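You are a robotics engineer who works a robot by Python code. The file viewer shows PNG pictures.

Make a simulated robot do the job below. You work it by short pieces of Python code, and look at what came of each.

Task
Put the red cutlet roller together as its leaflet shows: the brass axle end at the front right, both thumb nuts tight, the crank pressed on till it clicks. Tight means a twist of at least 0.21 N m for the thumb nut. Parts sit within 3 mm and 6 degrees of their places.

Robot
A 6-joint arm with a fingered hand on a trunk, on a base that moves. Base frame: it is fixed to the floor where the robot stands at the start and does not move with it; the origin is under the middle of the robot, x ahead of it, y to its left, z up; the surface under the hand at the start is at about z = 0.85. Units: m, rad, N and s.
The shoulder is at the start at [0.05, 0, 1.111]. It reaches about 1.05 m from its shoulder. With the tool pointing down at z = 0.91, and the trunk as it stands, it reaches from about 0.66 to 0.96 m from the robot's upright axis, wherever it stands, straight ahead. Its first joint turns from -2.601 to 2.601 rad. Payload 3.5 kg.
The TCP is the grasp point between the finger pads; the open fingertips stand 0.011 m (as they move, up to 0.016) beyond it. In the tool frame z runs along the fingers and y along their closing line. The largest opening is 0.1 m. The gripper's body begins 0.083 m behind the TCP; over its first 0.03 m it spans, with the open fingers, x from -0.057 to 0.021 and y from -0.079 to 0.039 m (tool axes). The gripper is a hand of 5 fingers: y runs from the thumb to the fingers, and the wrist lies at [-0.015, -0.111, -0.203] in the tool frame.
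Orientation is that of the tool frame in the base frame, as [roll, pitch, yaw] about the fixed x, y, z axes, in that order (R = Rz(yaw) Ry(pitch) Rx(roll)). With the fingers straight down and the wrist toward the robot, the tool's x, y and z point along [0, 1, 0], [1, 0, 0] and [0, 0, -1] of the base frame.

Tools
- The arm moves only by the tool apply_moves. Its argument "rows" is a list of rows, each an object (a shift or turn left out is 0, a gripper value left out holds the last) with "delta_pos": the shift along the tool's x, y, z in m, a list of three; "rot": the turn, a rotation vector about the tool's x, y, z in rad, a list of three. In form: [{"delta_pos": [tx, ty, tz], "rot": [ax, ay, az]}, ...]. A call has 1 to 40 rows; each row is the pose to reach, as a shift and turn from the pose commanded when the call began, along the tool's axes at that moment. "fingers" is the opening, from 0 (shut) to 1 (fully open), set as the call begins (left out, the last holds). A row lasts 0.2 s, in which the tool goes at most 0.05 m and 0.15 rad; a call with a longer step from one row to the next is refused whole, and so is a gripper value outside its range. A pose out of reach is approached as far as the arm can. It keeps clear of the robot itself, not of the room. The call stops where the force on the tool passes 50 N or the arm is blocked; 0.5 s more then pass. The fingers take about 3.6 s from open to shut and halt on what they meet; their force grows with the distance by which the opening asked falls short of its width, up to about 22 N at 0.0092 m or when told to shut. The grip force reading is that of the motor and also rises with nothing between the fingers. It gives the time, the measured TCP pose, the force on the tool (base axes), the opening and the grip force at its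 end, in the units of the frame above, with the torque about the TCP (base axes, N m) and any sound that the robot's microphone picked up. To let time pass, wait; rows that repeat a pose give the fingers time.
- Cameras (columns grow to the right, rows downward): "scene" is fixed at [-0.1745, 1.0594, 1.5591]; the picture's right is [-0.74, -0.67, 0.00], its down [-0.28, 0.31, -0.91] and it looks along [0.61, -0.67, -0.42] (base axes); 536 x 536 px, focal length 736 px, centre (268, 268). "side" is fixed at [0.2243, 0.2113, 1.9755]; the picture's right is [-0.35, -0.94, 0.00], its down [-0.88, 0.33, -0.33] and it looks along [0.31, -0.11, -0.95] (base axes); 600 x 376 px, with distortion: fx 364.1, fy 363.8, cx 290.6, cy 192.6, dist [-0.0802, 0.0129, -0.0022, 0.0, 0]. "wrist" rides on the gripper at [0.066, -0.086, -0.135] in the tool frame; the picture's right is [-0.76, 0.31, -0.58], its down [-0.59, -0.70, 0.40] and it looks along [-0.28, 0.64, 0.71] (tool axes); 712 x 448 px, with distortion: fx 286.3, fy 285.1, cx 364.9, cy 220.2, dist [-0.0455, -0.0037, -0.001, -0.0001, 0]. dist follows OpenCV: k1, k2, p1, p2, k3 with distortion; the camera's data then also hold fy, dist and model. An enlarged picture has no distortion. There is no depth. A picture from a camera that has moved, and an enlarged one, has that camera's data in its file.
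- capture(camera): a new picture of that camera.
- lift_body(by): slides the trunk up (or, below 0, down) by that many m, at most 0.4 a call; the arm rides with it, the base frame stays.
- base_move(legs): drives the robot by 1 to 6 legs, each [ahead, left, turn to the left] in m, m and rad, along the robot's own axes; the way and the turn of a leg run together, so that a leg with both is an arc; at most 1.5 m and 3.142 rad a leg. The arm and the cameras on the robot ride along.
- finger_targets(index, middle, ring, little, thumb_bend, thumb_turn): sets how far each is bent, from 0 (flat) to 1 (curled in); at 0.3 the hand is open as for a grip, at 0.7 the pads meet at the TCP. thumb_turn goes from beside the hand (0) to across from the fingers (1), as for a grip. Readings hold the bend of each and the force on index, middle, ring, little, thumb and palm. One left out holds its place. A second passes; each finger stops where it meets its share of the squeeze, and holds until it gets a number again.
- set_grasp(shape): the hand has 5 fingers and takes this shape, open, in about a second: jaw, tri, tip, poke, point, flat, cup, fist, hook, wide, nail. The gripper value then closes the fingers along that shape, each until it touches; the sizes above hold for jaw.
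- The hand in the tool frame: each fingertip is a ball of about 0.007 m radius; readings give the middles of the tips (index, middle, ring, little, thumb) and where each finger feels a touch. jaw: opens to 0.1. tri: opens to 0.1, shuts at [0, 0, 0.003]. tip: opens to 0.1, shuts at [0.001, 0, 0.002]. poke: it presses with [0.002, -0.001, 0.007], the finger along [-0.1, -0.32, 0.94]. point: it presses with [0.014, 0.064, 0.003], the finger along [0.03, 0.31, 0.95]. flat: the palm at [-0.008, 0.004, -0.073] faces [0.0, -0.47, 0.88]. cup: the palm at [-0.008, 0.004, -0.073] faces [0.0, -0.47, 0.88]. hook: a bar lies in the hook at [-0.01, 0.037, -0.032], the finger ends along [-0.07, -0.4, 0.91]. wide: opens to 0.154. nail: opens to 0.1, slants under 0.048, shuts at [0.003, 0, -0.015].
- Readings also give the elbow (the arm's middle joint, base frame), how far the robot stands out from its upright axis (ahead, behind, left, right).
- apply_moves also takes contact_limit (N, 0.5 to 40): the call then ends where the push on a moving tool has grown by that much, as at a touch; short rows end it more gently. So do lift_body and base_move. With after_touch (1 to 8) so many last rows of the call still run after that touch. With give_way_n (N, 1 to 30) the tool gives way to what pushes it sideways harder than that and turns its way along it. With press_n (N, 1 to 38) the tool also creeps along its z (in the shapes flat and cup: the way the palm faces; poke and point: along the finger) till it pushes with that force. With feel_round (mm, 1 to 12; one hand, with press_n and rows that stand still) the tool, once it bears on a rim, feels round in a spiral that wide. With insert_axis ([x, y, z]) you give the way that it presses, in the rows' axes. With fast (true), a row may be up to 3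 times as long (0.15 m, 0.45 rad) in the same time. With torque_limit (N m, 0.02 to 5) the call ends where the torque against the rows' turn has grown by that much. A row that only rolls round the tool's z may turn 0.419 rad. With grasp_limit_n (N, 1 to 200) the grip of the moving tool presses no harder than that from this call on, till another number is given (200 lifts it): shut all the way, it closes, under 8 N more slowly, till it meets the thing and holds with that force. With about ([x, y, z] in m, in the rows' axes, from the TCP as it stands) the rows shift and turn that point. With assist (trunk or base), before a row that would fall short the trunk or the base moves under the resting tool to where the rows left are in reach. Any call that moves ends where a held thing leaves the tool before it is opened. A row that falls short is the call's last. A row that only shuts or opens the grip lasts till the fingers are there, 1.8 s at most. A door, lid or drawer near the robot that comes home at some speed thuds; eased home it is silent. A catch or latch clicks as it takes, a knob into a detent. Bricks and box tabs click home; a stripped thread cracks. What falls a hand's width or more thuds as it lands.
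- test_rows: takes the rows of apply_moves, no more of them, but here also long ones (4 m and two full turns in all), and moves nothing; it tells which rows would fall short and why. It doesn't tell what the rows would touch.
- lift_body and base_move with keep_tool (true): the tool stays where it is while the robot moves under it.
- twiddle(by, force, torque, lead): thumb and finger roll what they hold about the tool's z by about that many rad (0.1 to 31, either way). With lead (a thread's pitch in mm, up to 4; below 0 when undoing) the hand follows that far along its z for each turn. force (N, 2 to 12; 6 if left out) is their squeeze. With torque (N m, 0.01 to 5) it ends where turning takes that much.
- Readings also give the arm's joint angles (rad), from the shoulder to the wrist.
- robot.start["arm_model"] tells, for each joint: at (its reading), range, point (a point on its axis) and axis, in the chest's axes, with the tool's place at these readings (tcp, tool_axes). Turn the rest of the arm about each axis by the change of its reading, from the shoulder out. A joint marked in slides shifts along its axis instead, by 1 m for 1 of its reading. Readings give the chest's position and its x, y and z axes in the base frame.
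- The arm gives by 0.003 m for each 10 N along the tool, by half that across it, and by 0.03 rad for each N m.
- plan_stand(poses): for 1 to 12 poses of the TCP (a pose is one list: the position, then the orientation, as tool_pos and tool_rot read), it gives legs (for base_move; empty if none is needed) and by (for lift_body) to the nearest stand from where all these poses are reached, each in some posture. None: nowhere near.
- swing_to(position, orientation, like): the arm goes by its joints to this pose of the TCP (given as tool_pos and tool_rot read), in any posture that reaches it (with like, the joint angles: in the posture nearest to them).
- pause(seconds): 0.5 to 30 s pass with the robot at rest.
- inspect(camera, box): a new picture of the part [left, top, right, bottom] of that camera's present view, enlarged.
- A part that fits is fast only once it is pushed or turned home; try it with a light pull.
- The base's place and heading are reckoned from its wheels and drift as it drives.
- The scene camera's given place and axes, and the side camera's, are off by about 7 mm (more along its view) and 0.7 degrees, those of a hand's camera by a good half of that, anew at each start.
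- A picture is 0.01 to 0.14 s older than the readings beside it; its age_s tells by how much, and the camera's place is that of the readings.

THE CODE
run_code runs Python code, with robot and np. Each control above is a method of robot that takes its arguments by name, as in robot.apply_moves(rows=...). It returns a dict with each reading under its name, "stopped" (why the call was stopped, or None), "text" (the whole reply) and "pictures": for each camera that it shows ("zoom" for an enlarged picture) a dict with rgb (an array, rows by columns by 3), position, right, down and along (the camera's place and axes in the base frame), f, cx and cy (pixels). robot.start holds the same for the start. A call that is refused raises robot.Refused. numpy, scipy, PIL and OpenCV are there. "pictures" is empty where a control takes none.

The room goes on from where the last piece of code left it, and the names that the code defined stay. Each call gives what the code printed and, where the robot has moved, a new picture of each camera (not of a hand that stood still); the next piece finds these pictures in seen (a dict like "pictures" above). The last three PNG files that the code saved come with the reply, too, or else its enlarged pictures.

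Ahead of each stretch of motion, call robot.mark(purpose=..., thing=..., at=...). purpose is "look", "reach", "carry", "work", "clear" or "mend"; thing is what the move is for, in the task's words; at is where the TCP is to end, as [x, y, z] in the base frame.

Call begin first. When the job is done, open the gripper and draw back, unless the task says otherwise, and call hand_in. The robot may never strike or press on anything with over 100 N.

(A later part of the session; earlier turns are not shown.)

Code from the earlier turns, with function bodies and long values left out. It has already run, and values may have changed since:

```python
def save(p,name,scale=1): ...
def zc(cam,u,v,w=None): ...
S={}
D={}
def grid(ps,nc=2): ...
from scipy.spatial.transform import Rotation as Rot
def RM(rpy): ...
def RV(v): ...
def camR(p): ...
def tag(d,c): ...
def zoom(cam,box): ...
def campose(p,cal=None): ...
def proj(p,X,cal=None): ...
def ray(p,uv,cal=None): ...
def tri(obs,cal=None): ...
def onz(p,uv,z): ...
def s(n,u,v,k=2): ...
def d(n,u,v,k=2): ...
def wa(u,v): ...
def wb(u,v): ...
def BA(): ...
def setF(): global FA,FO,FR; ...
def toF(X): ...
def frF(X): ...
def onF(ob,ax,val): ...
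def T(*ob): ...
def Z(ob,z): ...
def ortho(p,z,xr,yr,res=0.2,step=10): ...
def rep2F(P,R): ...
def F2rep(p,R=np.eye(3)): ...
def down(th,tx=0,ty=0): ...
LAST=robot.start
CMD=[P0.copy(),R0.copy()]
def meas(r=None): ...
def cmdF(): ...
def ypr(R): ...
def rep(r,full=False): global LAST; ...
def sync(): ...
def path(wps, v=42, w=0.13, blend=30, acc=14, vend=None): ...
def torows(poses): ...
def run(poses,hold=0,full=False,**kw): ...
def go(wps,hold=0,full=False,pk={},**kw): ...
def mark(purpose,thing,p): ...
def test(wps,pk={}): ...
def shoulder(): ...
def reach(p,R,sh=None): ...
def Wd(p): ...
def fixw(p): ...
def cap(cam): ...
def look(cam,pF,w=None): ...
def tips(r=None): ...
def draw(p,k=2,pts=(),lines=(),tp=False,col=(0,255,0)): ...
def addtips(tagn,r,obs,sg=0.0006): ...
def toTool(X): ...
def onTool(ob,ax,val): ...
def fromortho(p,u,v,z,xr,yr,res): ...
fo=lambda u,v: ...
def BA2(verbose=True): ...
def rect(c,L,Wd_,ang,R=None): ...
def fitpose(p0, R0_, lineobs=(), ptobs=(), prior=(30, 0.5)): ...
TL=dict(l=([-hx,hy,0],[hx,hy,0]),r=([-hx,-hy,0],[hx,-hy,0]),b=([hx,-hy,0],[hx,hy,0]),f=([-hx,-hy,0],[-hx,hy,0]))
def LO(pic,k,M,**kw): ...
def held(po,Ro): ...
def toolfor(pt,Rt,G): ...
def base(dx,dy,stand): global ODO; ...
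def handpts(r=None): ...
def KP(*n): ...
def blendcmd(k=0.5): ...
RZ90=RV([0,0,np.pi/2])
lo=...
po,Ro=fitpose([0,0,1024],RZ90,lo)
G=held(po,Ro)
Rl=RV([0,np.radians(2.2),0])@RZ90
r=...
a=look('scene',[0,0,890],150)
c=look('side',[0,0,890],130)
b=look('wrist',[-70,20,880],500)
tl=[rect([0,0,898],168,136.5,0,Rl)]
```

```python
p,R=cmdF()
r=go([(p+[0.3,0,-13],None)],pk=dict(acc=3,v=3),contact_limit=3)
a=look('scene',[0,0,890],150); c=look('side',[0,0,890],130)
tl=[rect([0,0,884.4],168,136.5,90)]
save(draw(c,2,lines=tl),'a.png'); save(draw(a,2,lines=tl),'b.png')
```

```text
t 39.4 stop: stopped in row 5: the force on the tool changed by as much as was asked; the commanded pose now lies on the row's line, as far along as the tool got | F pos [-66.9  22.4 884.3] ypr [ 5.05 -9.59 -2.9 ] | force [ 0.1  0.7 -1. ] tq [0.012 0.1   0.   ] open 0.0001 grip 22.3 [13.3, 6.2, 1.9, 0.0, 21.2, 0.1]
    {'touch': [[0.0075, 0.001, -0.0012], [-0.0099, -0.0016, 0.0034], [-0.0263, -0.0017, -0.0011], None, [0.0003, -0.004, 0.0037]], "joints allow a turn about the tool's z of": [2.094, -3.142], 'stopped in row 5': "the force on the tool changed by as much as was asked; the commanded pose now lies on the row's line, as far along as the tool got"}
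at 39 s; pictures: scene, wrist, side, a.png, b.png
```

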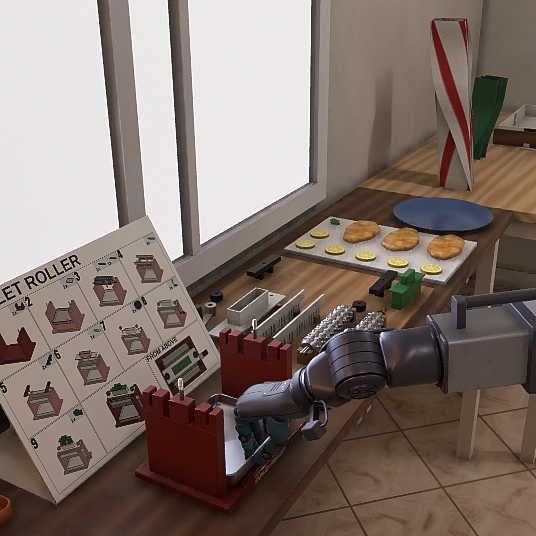

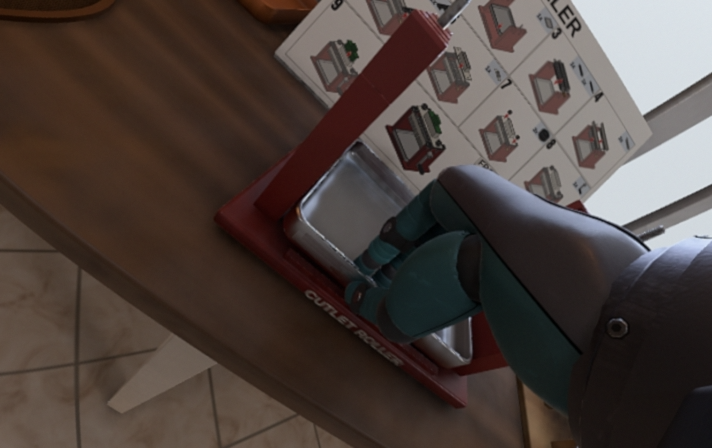

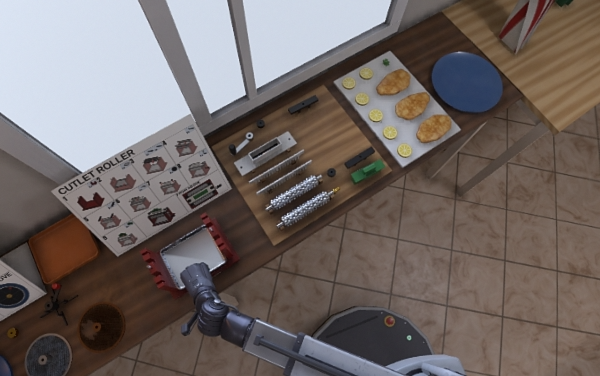

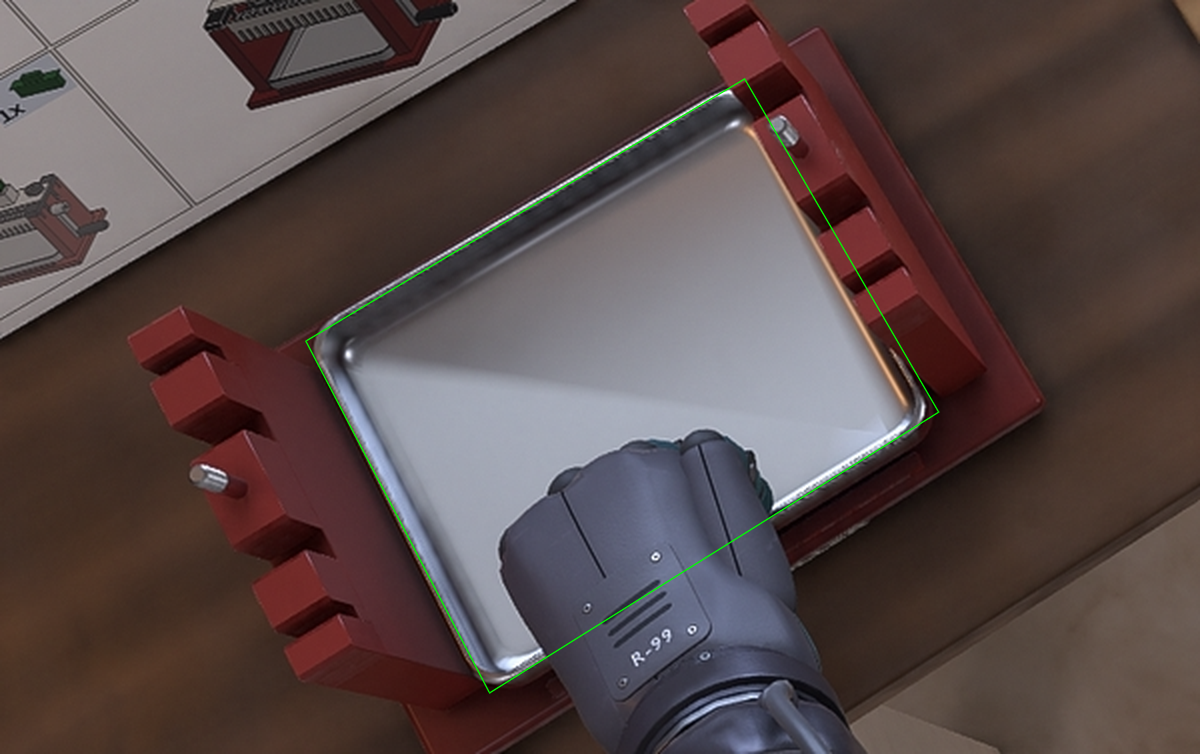

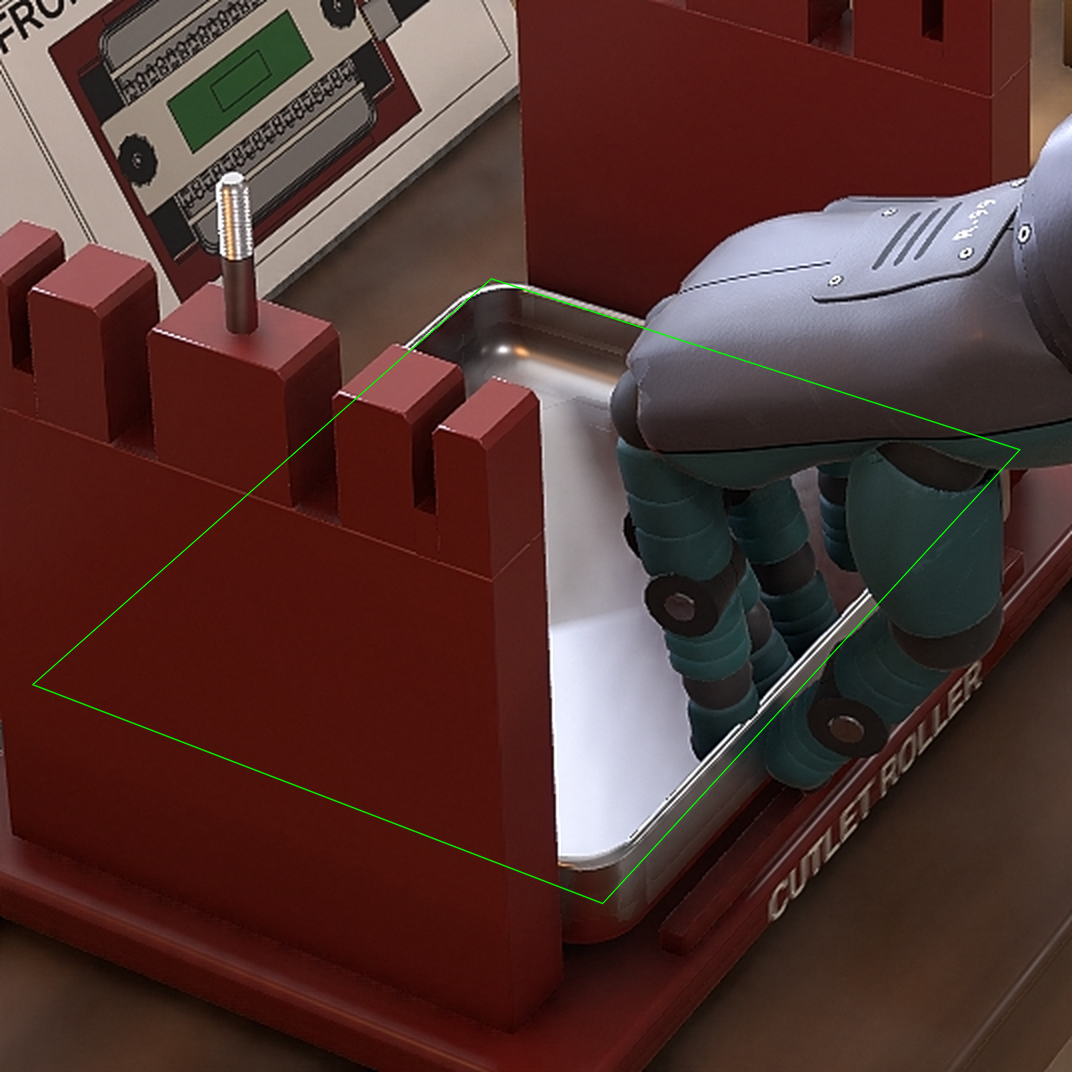

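```python
p,R=cmdF(); mark('clear','tray',p+[0,0,60])
r=run([(p,R)],fingers=16/154)
if max(r['finger forces'])<3:
    r=go([(p+[0,0,60],None)],pk=dict(acc=8,v=30,vend=14))
a=look('scene',[0,0,890],150); c=look('side',[0,0,890],130)
save(draw(c,2,lines=tl),'a.png'); save(draw(a,2,lines=tl),'b.png')
S['r2']=look('scene',[-28,-371,880],110); D['r2']=look('side',[-28,-380,880],110)
save(ortho(D['r2'],881,(-90,35),(-510,-255),0.2),'c.png')
```

```text
t 40.7 stop: None | F pos [-66.8  22.2 884. ] ypr [ 4.97 -9.87 -3.02] | force [-0.2  0.6 -0.2] tq [ 0.017 -0.014 -0.01 ] open 0.0179 grip 0.1 [0.0, 0.1, 0.1, 0.1, 0.1, 0.0]
    {'mean force': [0.11, 0.14, 0.34], "joints allow a turn about the tool's z of": [2.094, -3.142]}
t 41.9 stop: None | F pos [-67.7  21.1 945.8] ypr [ 5.01 -9.7  -2.96] | force [-0.3  0.4  0.6] tq [ 0.035 -0.028 -0.01 ] open 0.0174 grip 0.0 [0.0, 0.0, 0.0, 0.0, 0.0, 0.0]
    {"joints allow a turn about the tool's z of": [1.92, -2.793]}
at 42 s; pictures: scene, wrist, side, a.png, b.png, c.png
```

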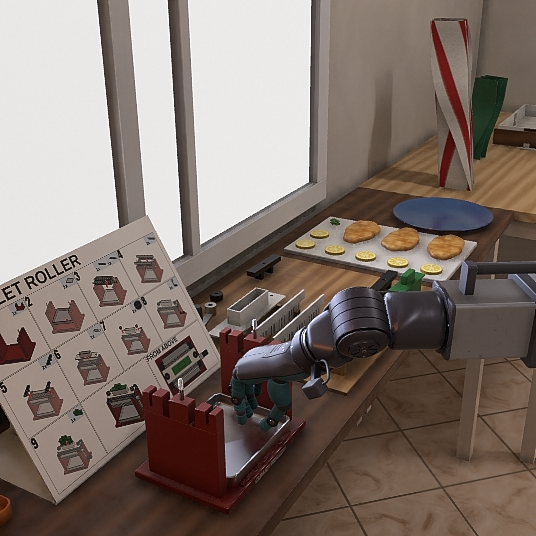

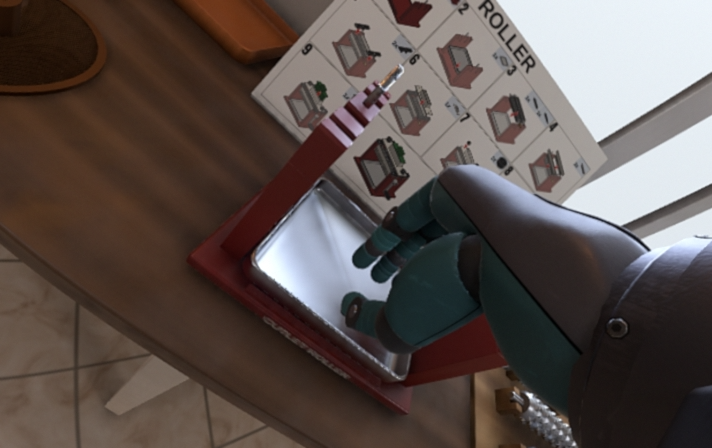

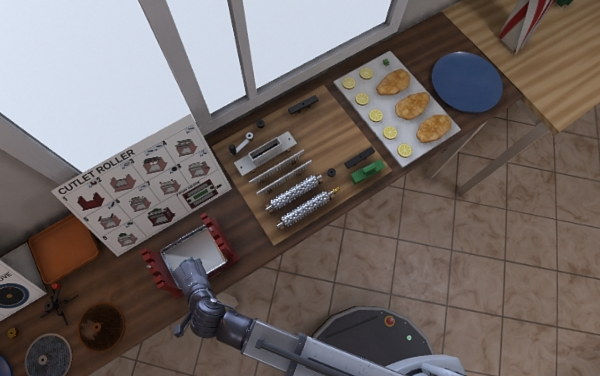

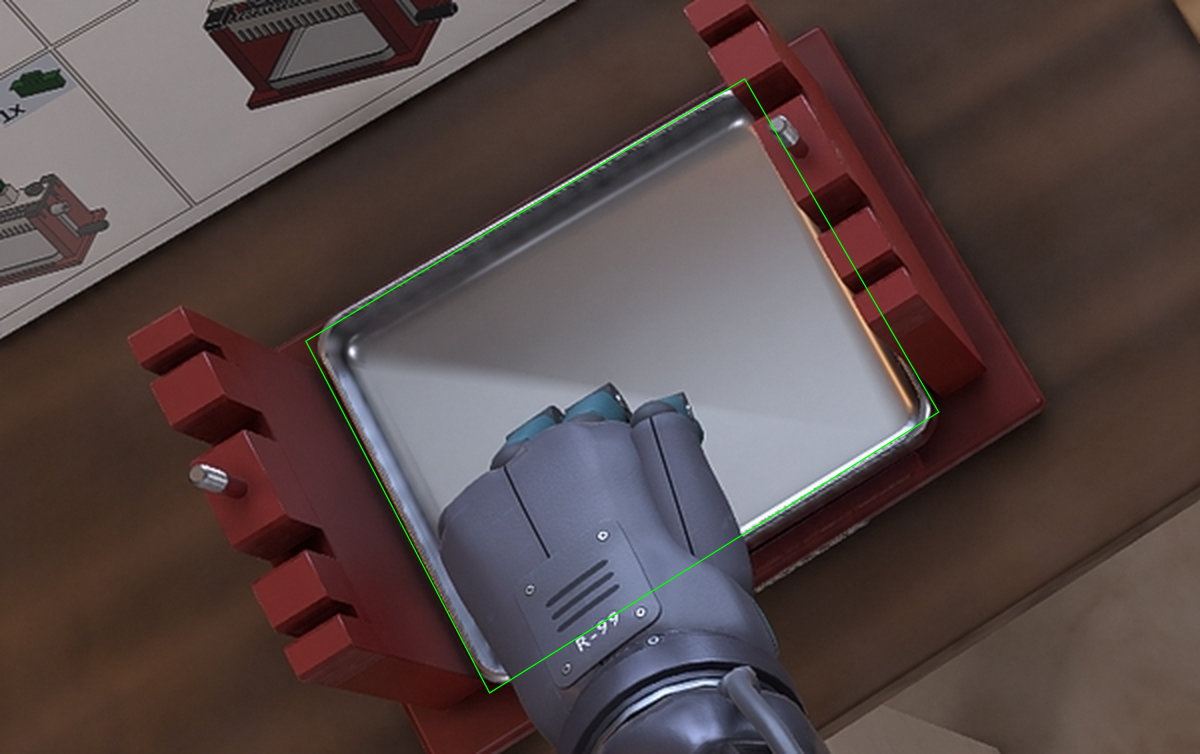

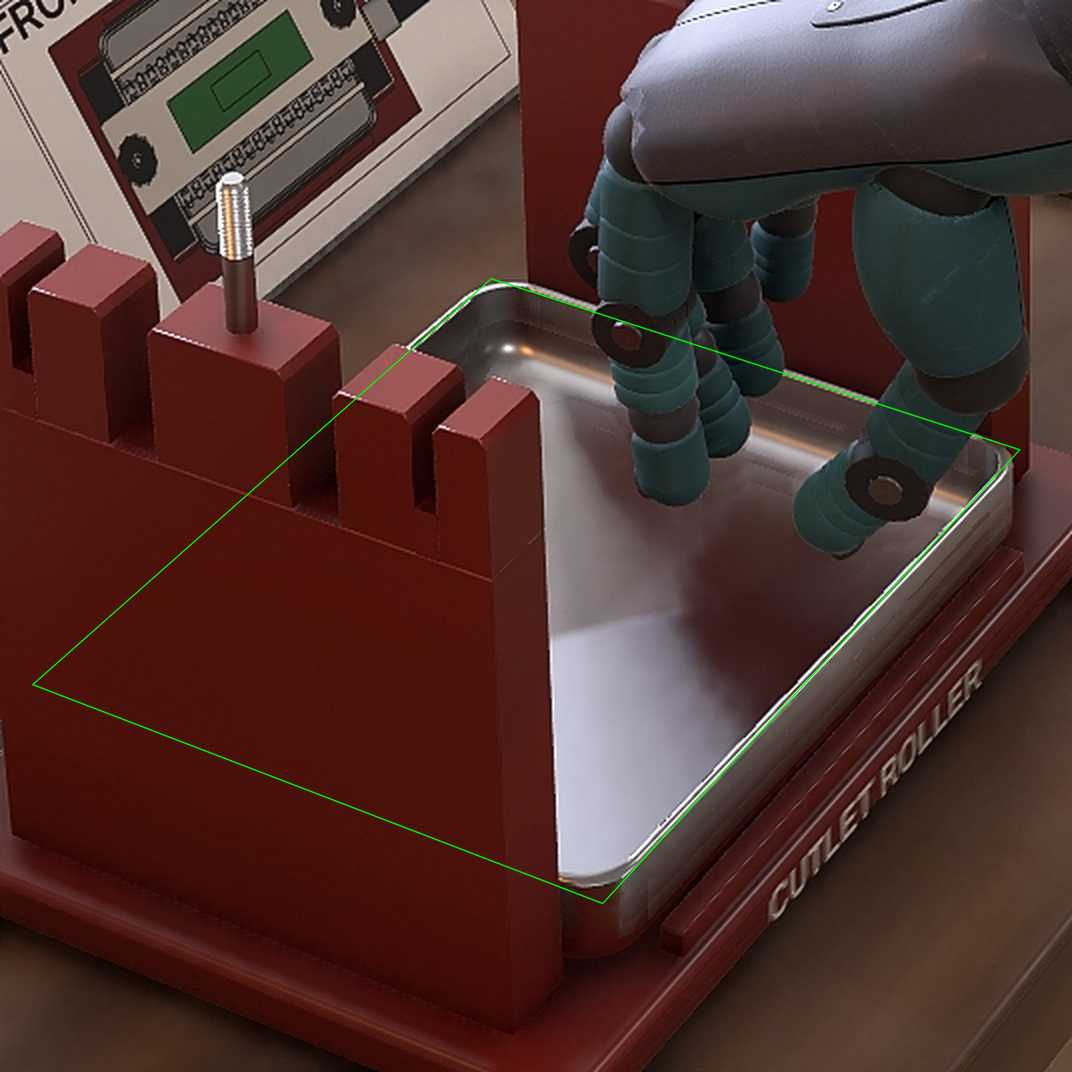

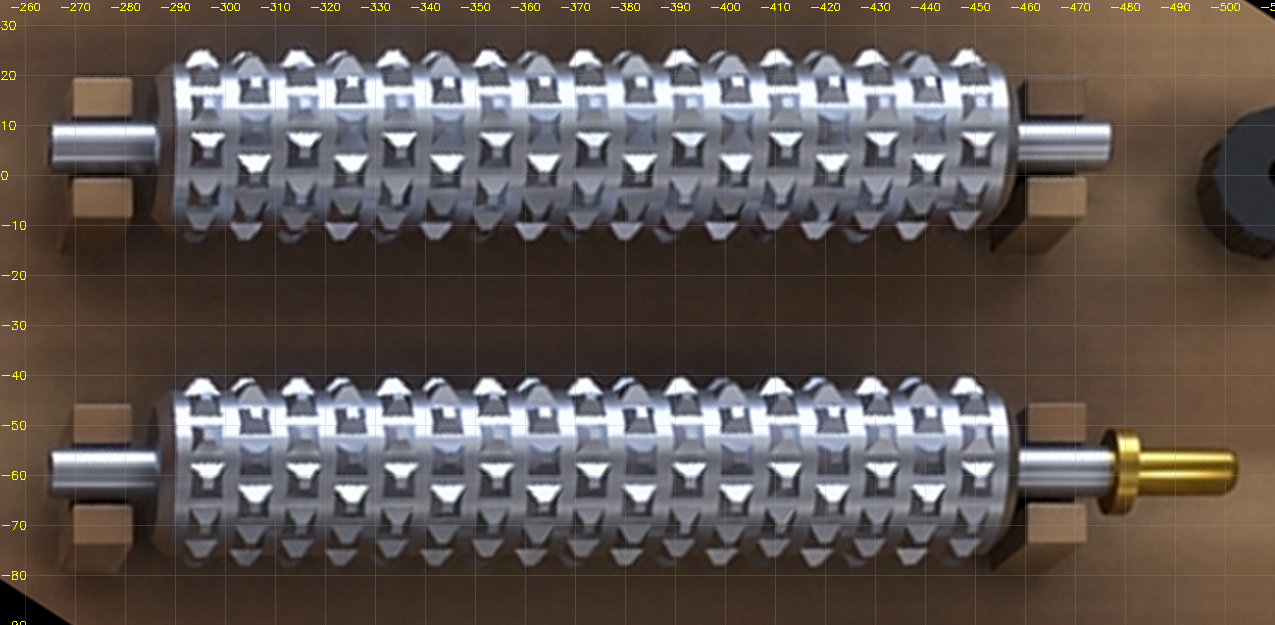

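```python
blendcmd(0.5)
pg=np.array([-59.3,-369,882.5]); mark('reach','roller with the brass axle end',pg)
r=go([([-62,15,1060],down(2,-3)),([-59.3,-200,1060],down(0)),(pg+[0,0,95],None),(pg+[0,0,36],None)],fingers=49/154,pk=dict(blend=55,vend=10)); print(r['fingertips']); blendcmd(0.5)
a=look('scene',pg+[0,0,20],110); b=look('wrist',pg,400)
ax=[[[-59.3,-265.5,881],[-59.3,-502,881]],[[6,-265.5,881],[6,-476,881]]]
save(draw(a,2,handpts().values(),ax,tp=True),'a.png'); save(draw(b,1.5,lines=ax,tp=True),'b.png')
```

```text
t 45.7 stop: None | F pos [ -59.  -370.4  918.2] ypr [-0.02 -0.09  0.29] | force [-0.7 -0.2 -0.7] tq [0.012 0.008 0.04 ] open 0.0483 grip 0.0 [0.0, 0.1, 0.1, 0.0, 0.1, 0.0]
    {"joints allow a turn about the tool's z of": [2.269, -2.094]}
[[0.006, 0.0315, 0.0035], [-0.011, 0.0324, 0.0044], [-0.0264, 0.0317, -0.0006], [-0.042, 0.0346, -0.0128], [0.0, -0.0331, 0.003]]
at 46 s; pictures: scene, wrist, side, a.png, b.png
```

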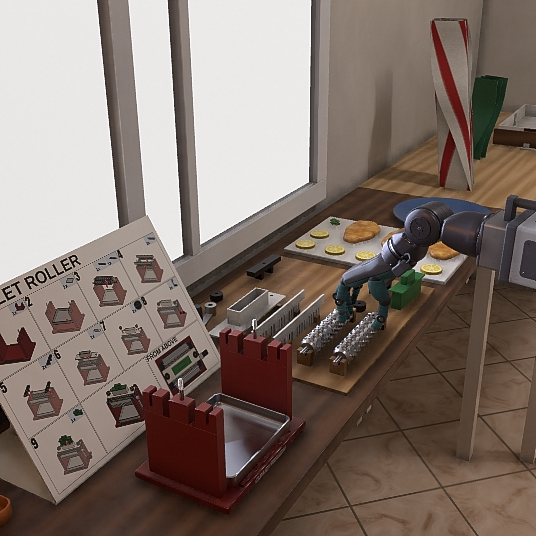

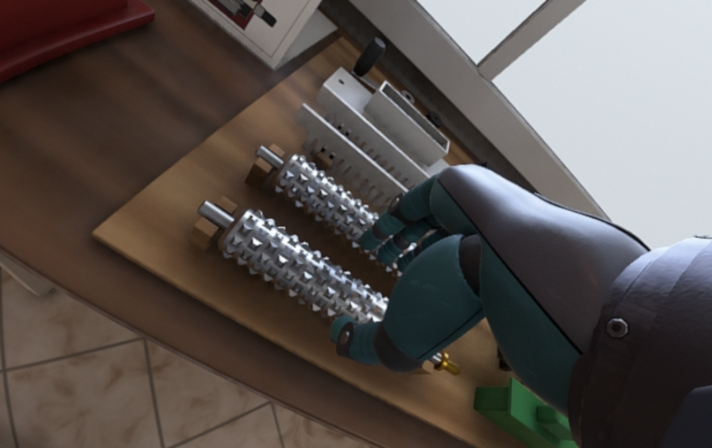

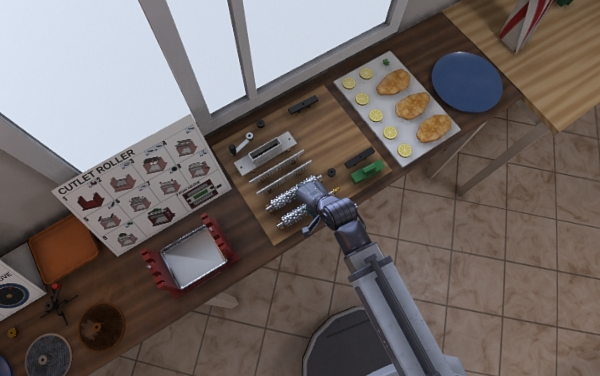

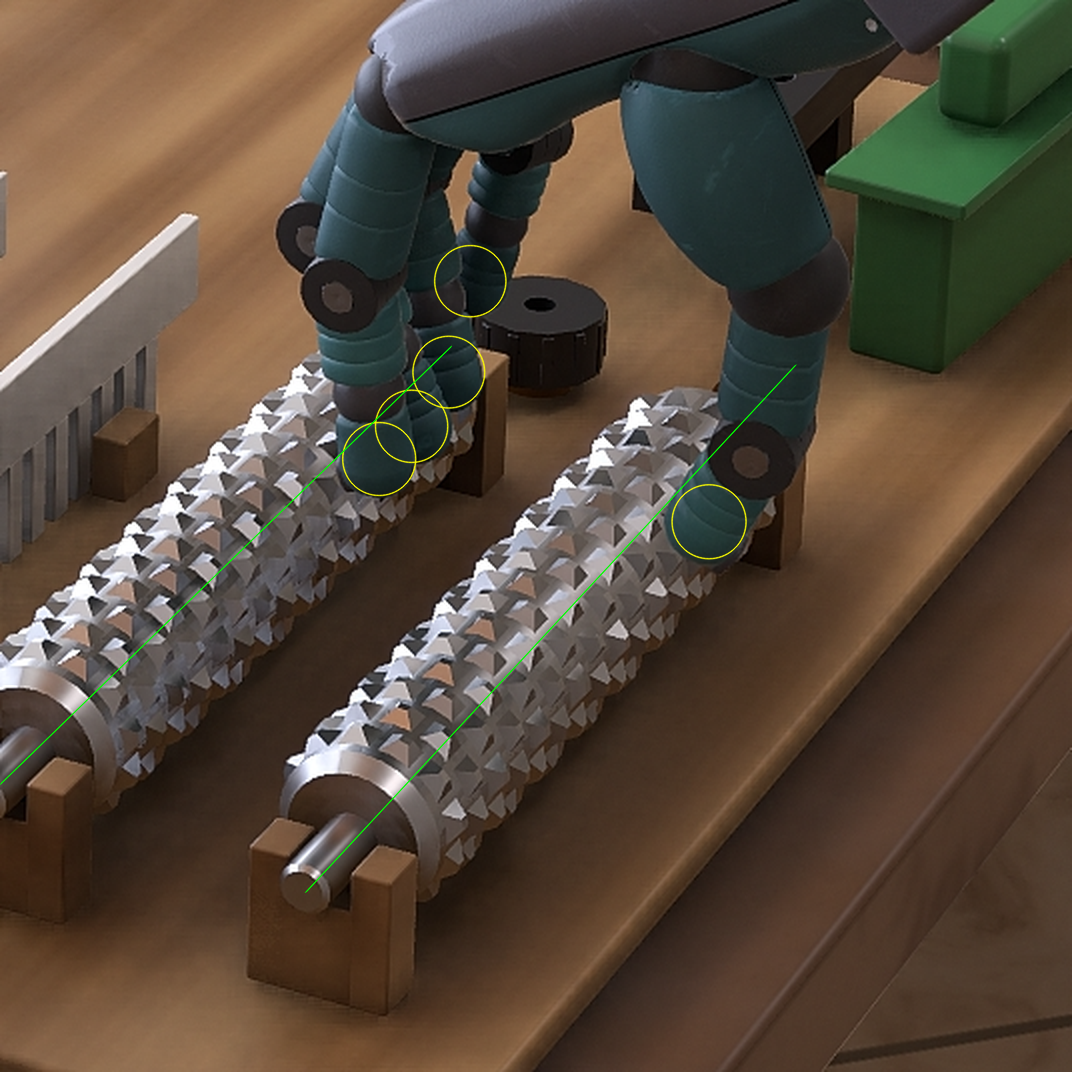

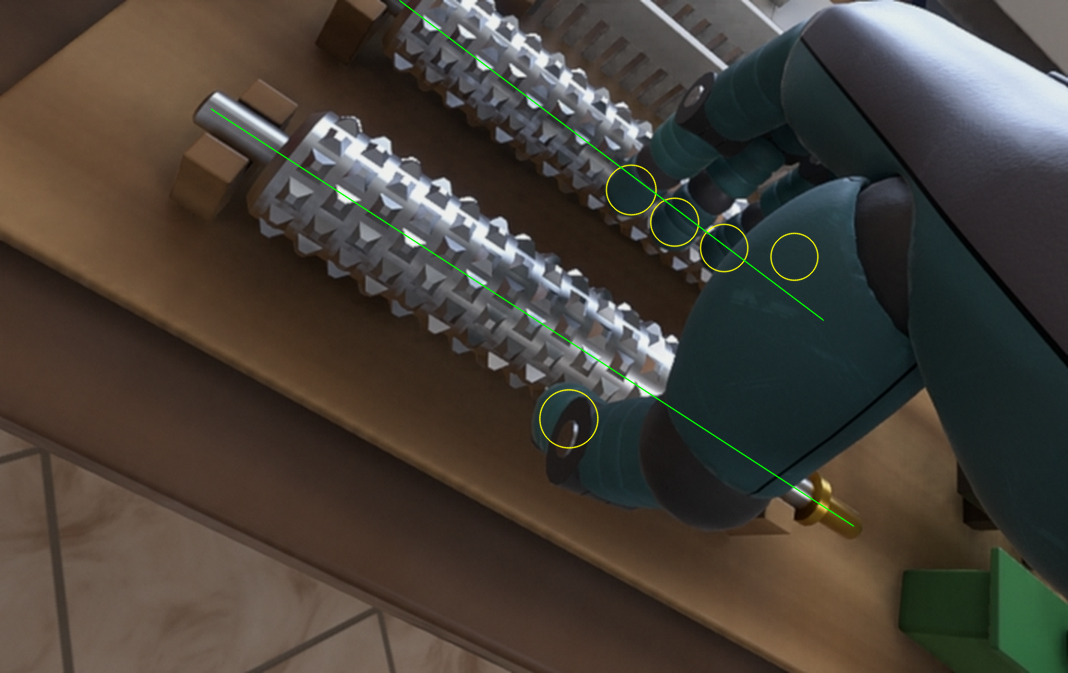

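```python
pg=np.array([-59.3,-368.5,880.5])
r=go([(pg,None)],pk=dict(acc=10,vend=7))
r=run([cmdF()],fingers=0); print(r['fingertips'],r['bend'])
if r['grasp_force']>8:
    mark('carry','roller with the brass axle end',[-21,2,974])
    r=go([(pg+[0,0,45],None)],pk=dict(acc=8,vend=14)); print(r['fingertips'],r['bend'])
a=look('scene',pg+[0,0,45],110); b=look('wrist',pg+[0,0,45],450); c=look('side',pg+[0,0,45],110)
ax=[[[-59.3,-265.5,926],[-59.3,-502,926]]]
save(draw(a,2,[],ax),'a.png'); save(draw(b,1.5,lines=ax),'b.png'); save(draw(c,2,lines=ax),'c.png')
```

```text
t 46.9 stop: None | F pos [ -60.  -368.2  879.3] ypr [-0.02 -0.09  0.29] | force [0.4 0.  0.1] tq [-0.012 -0.008  0.04 ] open 0.0483 grip 0.1 [0.0, 0.1, 0.0, 0.0, 0.0, 0.1]
    {"joints allow a turn about the tool's z of": [2.269, -2.269]}
t 49.0 stop: None | F pos [ -61.1 -368.3  878.8] ypr [0.21 0.21 0.  ] | force [ 1.  -0.   0.5] tq [-0.065 -0.017  0.16 ] open 0.0236 grip 22.0 [14.6, 3.7, 2.5, 4.0, 21.4, 0.0]
    {'mean force': [0.7, 0.28, 0.15], 'touch': [[0.0054, 0.0157, 0.0004], [-0.0097, 0.0153, 0.0014], [-0.0272, 0.0154, -0.0009], [-0.0432, 0.0142, -0.0091], [0.0001, -0.0185, 0.0007]], "joints allow a turn about the tool's z of": [2.269, -2.269]}
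[[0.0064, 0.019, 0.0046], [-0.0107, 0.0202, 0.0032], [-0.0261, 0.0203, 0.0], [-0.0438, 0.0179, -0.0115], [0.0001, -0.023, 0.0033]] [0.58, 0.6, 0.6, 0.62, 0.57, 1.0]
t 50.4 stop: None | F pos [ -59.  -369.5  925.2] ypr [-0.19 -0.03  0.17] | force [-0.9  0.4 -2.7] tq [0.031 0.003 0.02 ] open 0.0236 grip 21.9 [14.4, 3.6, 1.9, 1.3, 20.4, 0.1]
    {'touch': [[0.005, 0.0156, 0.0004], [-0.0098, 0.0149, 0.0007], [-0.0271, 0.0133, -0.0008], [-0.0435, 0.012, -0.0089], [0.0012, -0.0186, 0.0008]], "joints allow a turn about the tool's z of": [2.094, -2.094]}
[[0.0045, 0.02, 0.0049], [-0.01, 0.02, 0.002], [-0.0278, 0.0185, -0.0004], [-0.0431, 0.018, -0.0105], [0.0018, -0.0235, 0.0035]] [0.58, 0.6, 0.61, 0.63, 0.57, 1.0]
at 50 s; pictures: scene, wrist, side, a.png, b.png, c.png
```

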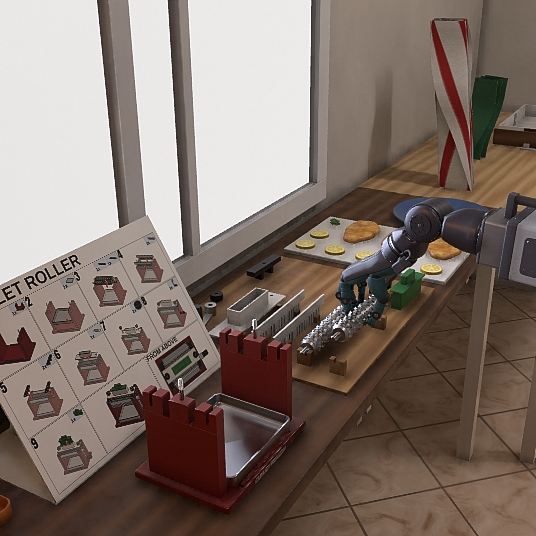

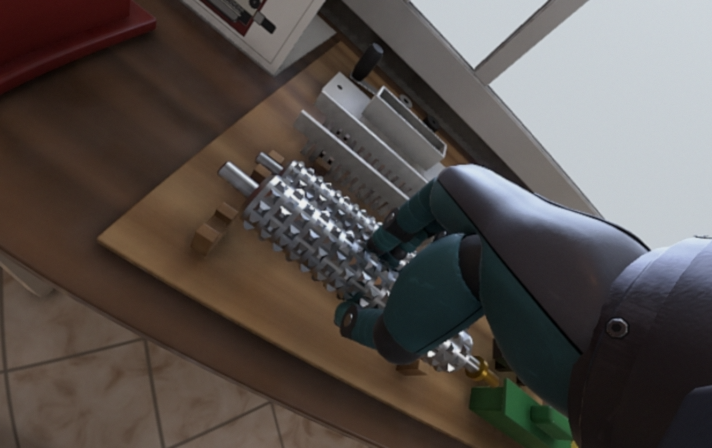

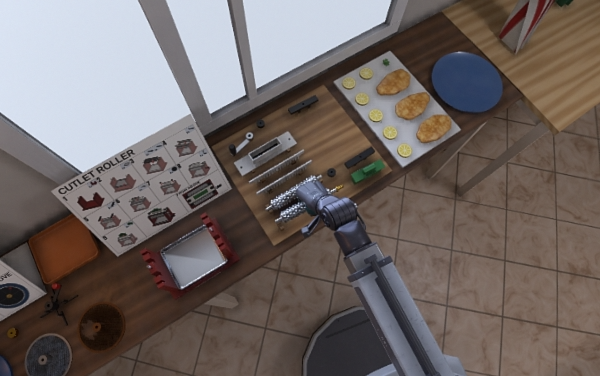

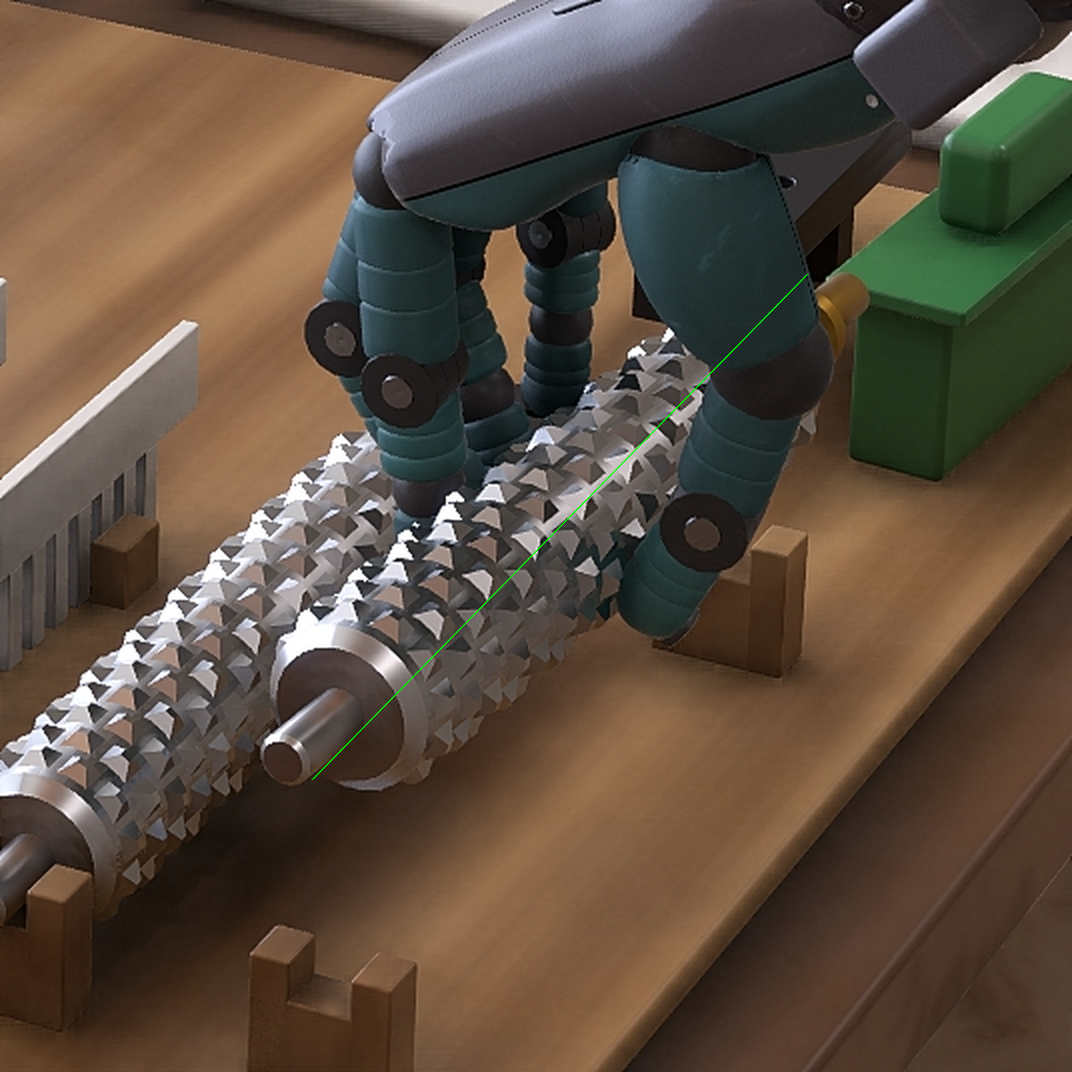

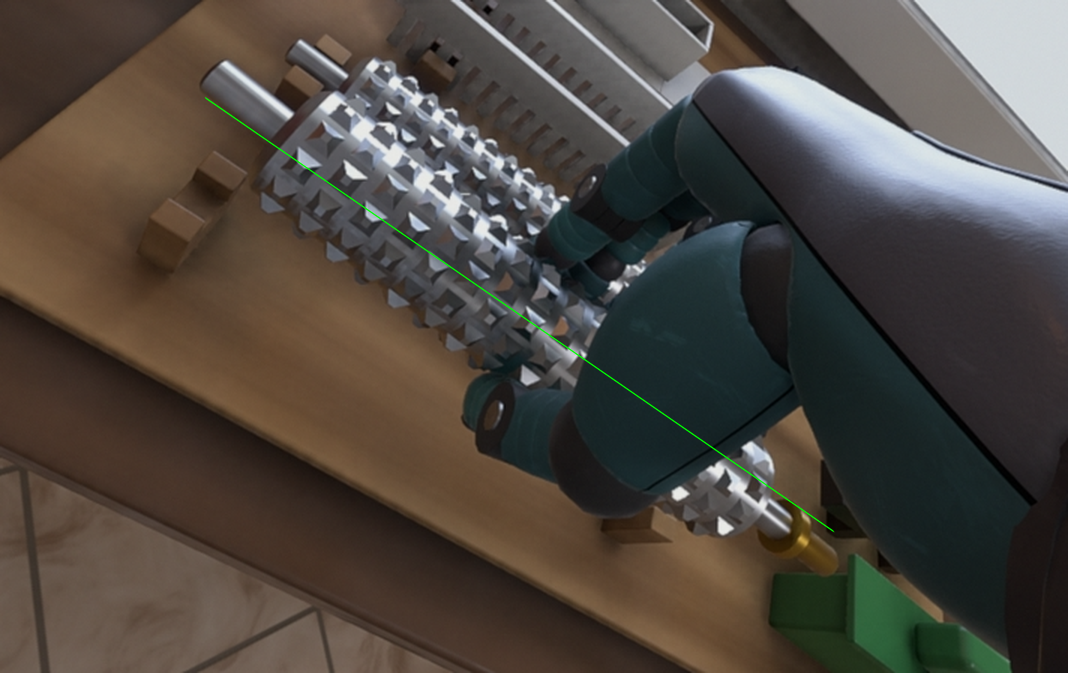

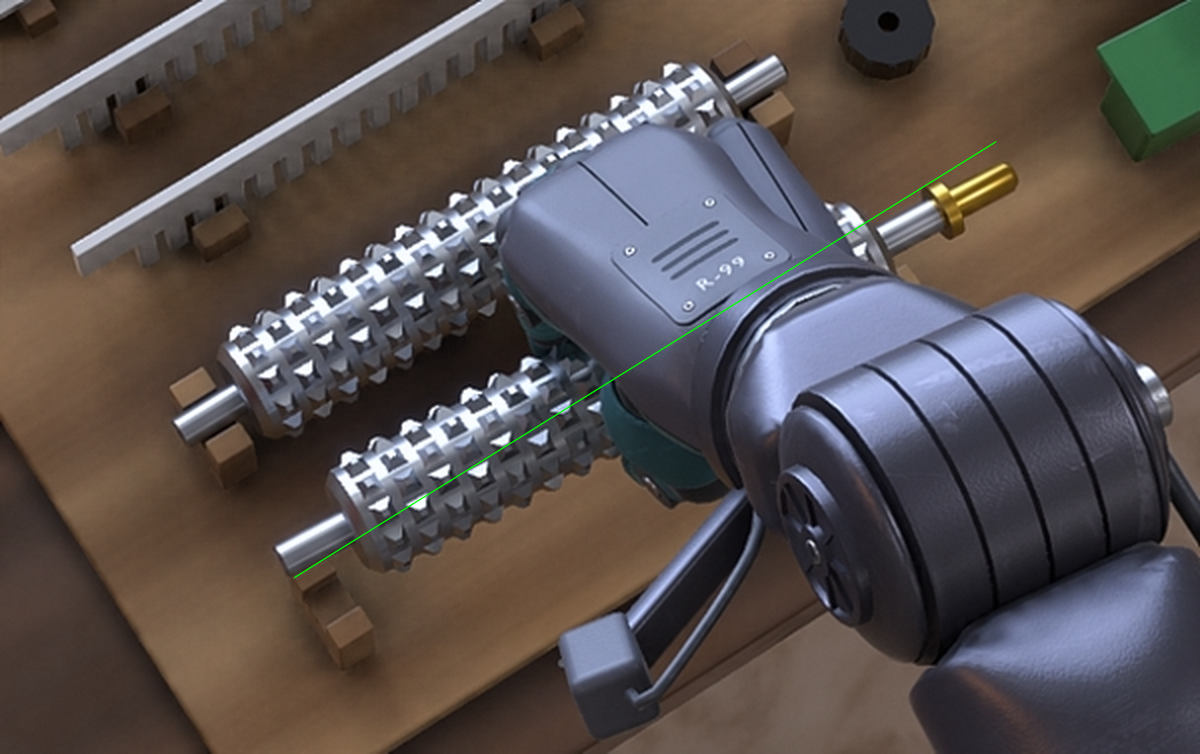

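```python
def PO(pic,k,*l): return [(pic,np.array(uv)/k,np.array(X,float)) for uv,X in l]
EL=[0,104.6,0]; EB=[0,-130.6,0]; ER=[0,-104.6,0]
po,Ro=fitpose([-59,-371,926],np.eye(3),[],PO(a,2,((284,762),EL))+PO(c,2,((285,560),EL),((1010,175),EB))+PO(b,1.5,((214,75),EL),((827,562),EB)))
blendcmd(0.5); G=held(po,Ro); I3=np.eye(3)
r=go([toolfor([-50,-330,1070],I3,G),toolfor([-21,-0.5,1075],I3,G),toolfor([-21,-0.5,1023],I3,G)],pk=dict(blend=45,acc=10,v=38,vend=6)); blendcmd(0.5)
def views(pts,lines=(),ws=130,wd=130,ww=450,c0=None,tp=False):
    global a,b,c
    c0=np.mean(pts,0) if c0 is None else c0
    a=look('scene',c0,ws); c=look('side',c0,wd); b=look('wrist',c0,ww)
    save(draw(a,2,pts,lines,tp),'a.png'); save(draw(b,1.5,pts,lines,tp),'b.png'); save(draw(c,2,pts,lines,tp),'c.png')
o=np.array([-21,-.5,1023]); views([o+EL,o+EB],ws=150)
```

```text
pose [ -60.8 -369.7  926.6] rpy [ 0.86  0.03 -3.78] sd [0.3 0.3 0.6] [ 0.72 20.04  0.19] res [ 0.4 -0.  -1.   0.1  0.1 -0.   1.1  0.7 -0.1 -0.2]
t 54.7 stop: None | F pos [ -20.     1.6 1021.5] ypr [ 3.59 -0.03 -0.92] | force [-0.3 -0.5 -3.8] tq [-0.002 -0.01   0.   ] open 0.0236 grip 22.4 [13.4, 3.5, 3.0, 3.0, 22.0, 0.0]
    {'touch': [[0.007, 0.0155, 0.0001], [-0.011, 0.0148, 0.0011], [-0.0274, 0.0151, 0.0004], [-0.0424, 0.0134, -0.0092], [0.0001, -0.0202, -0.0003]], "joints allow a turn about the tool's z of": [1.571, -1.396]}
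at 55 s; pictures: scene, wrist, side, a.png, b.png, c.png
```

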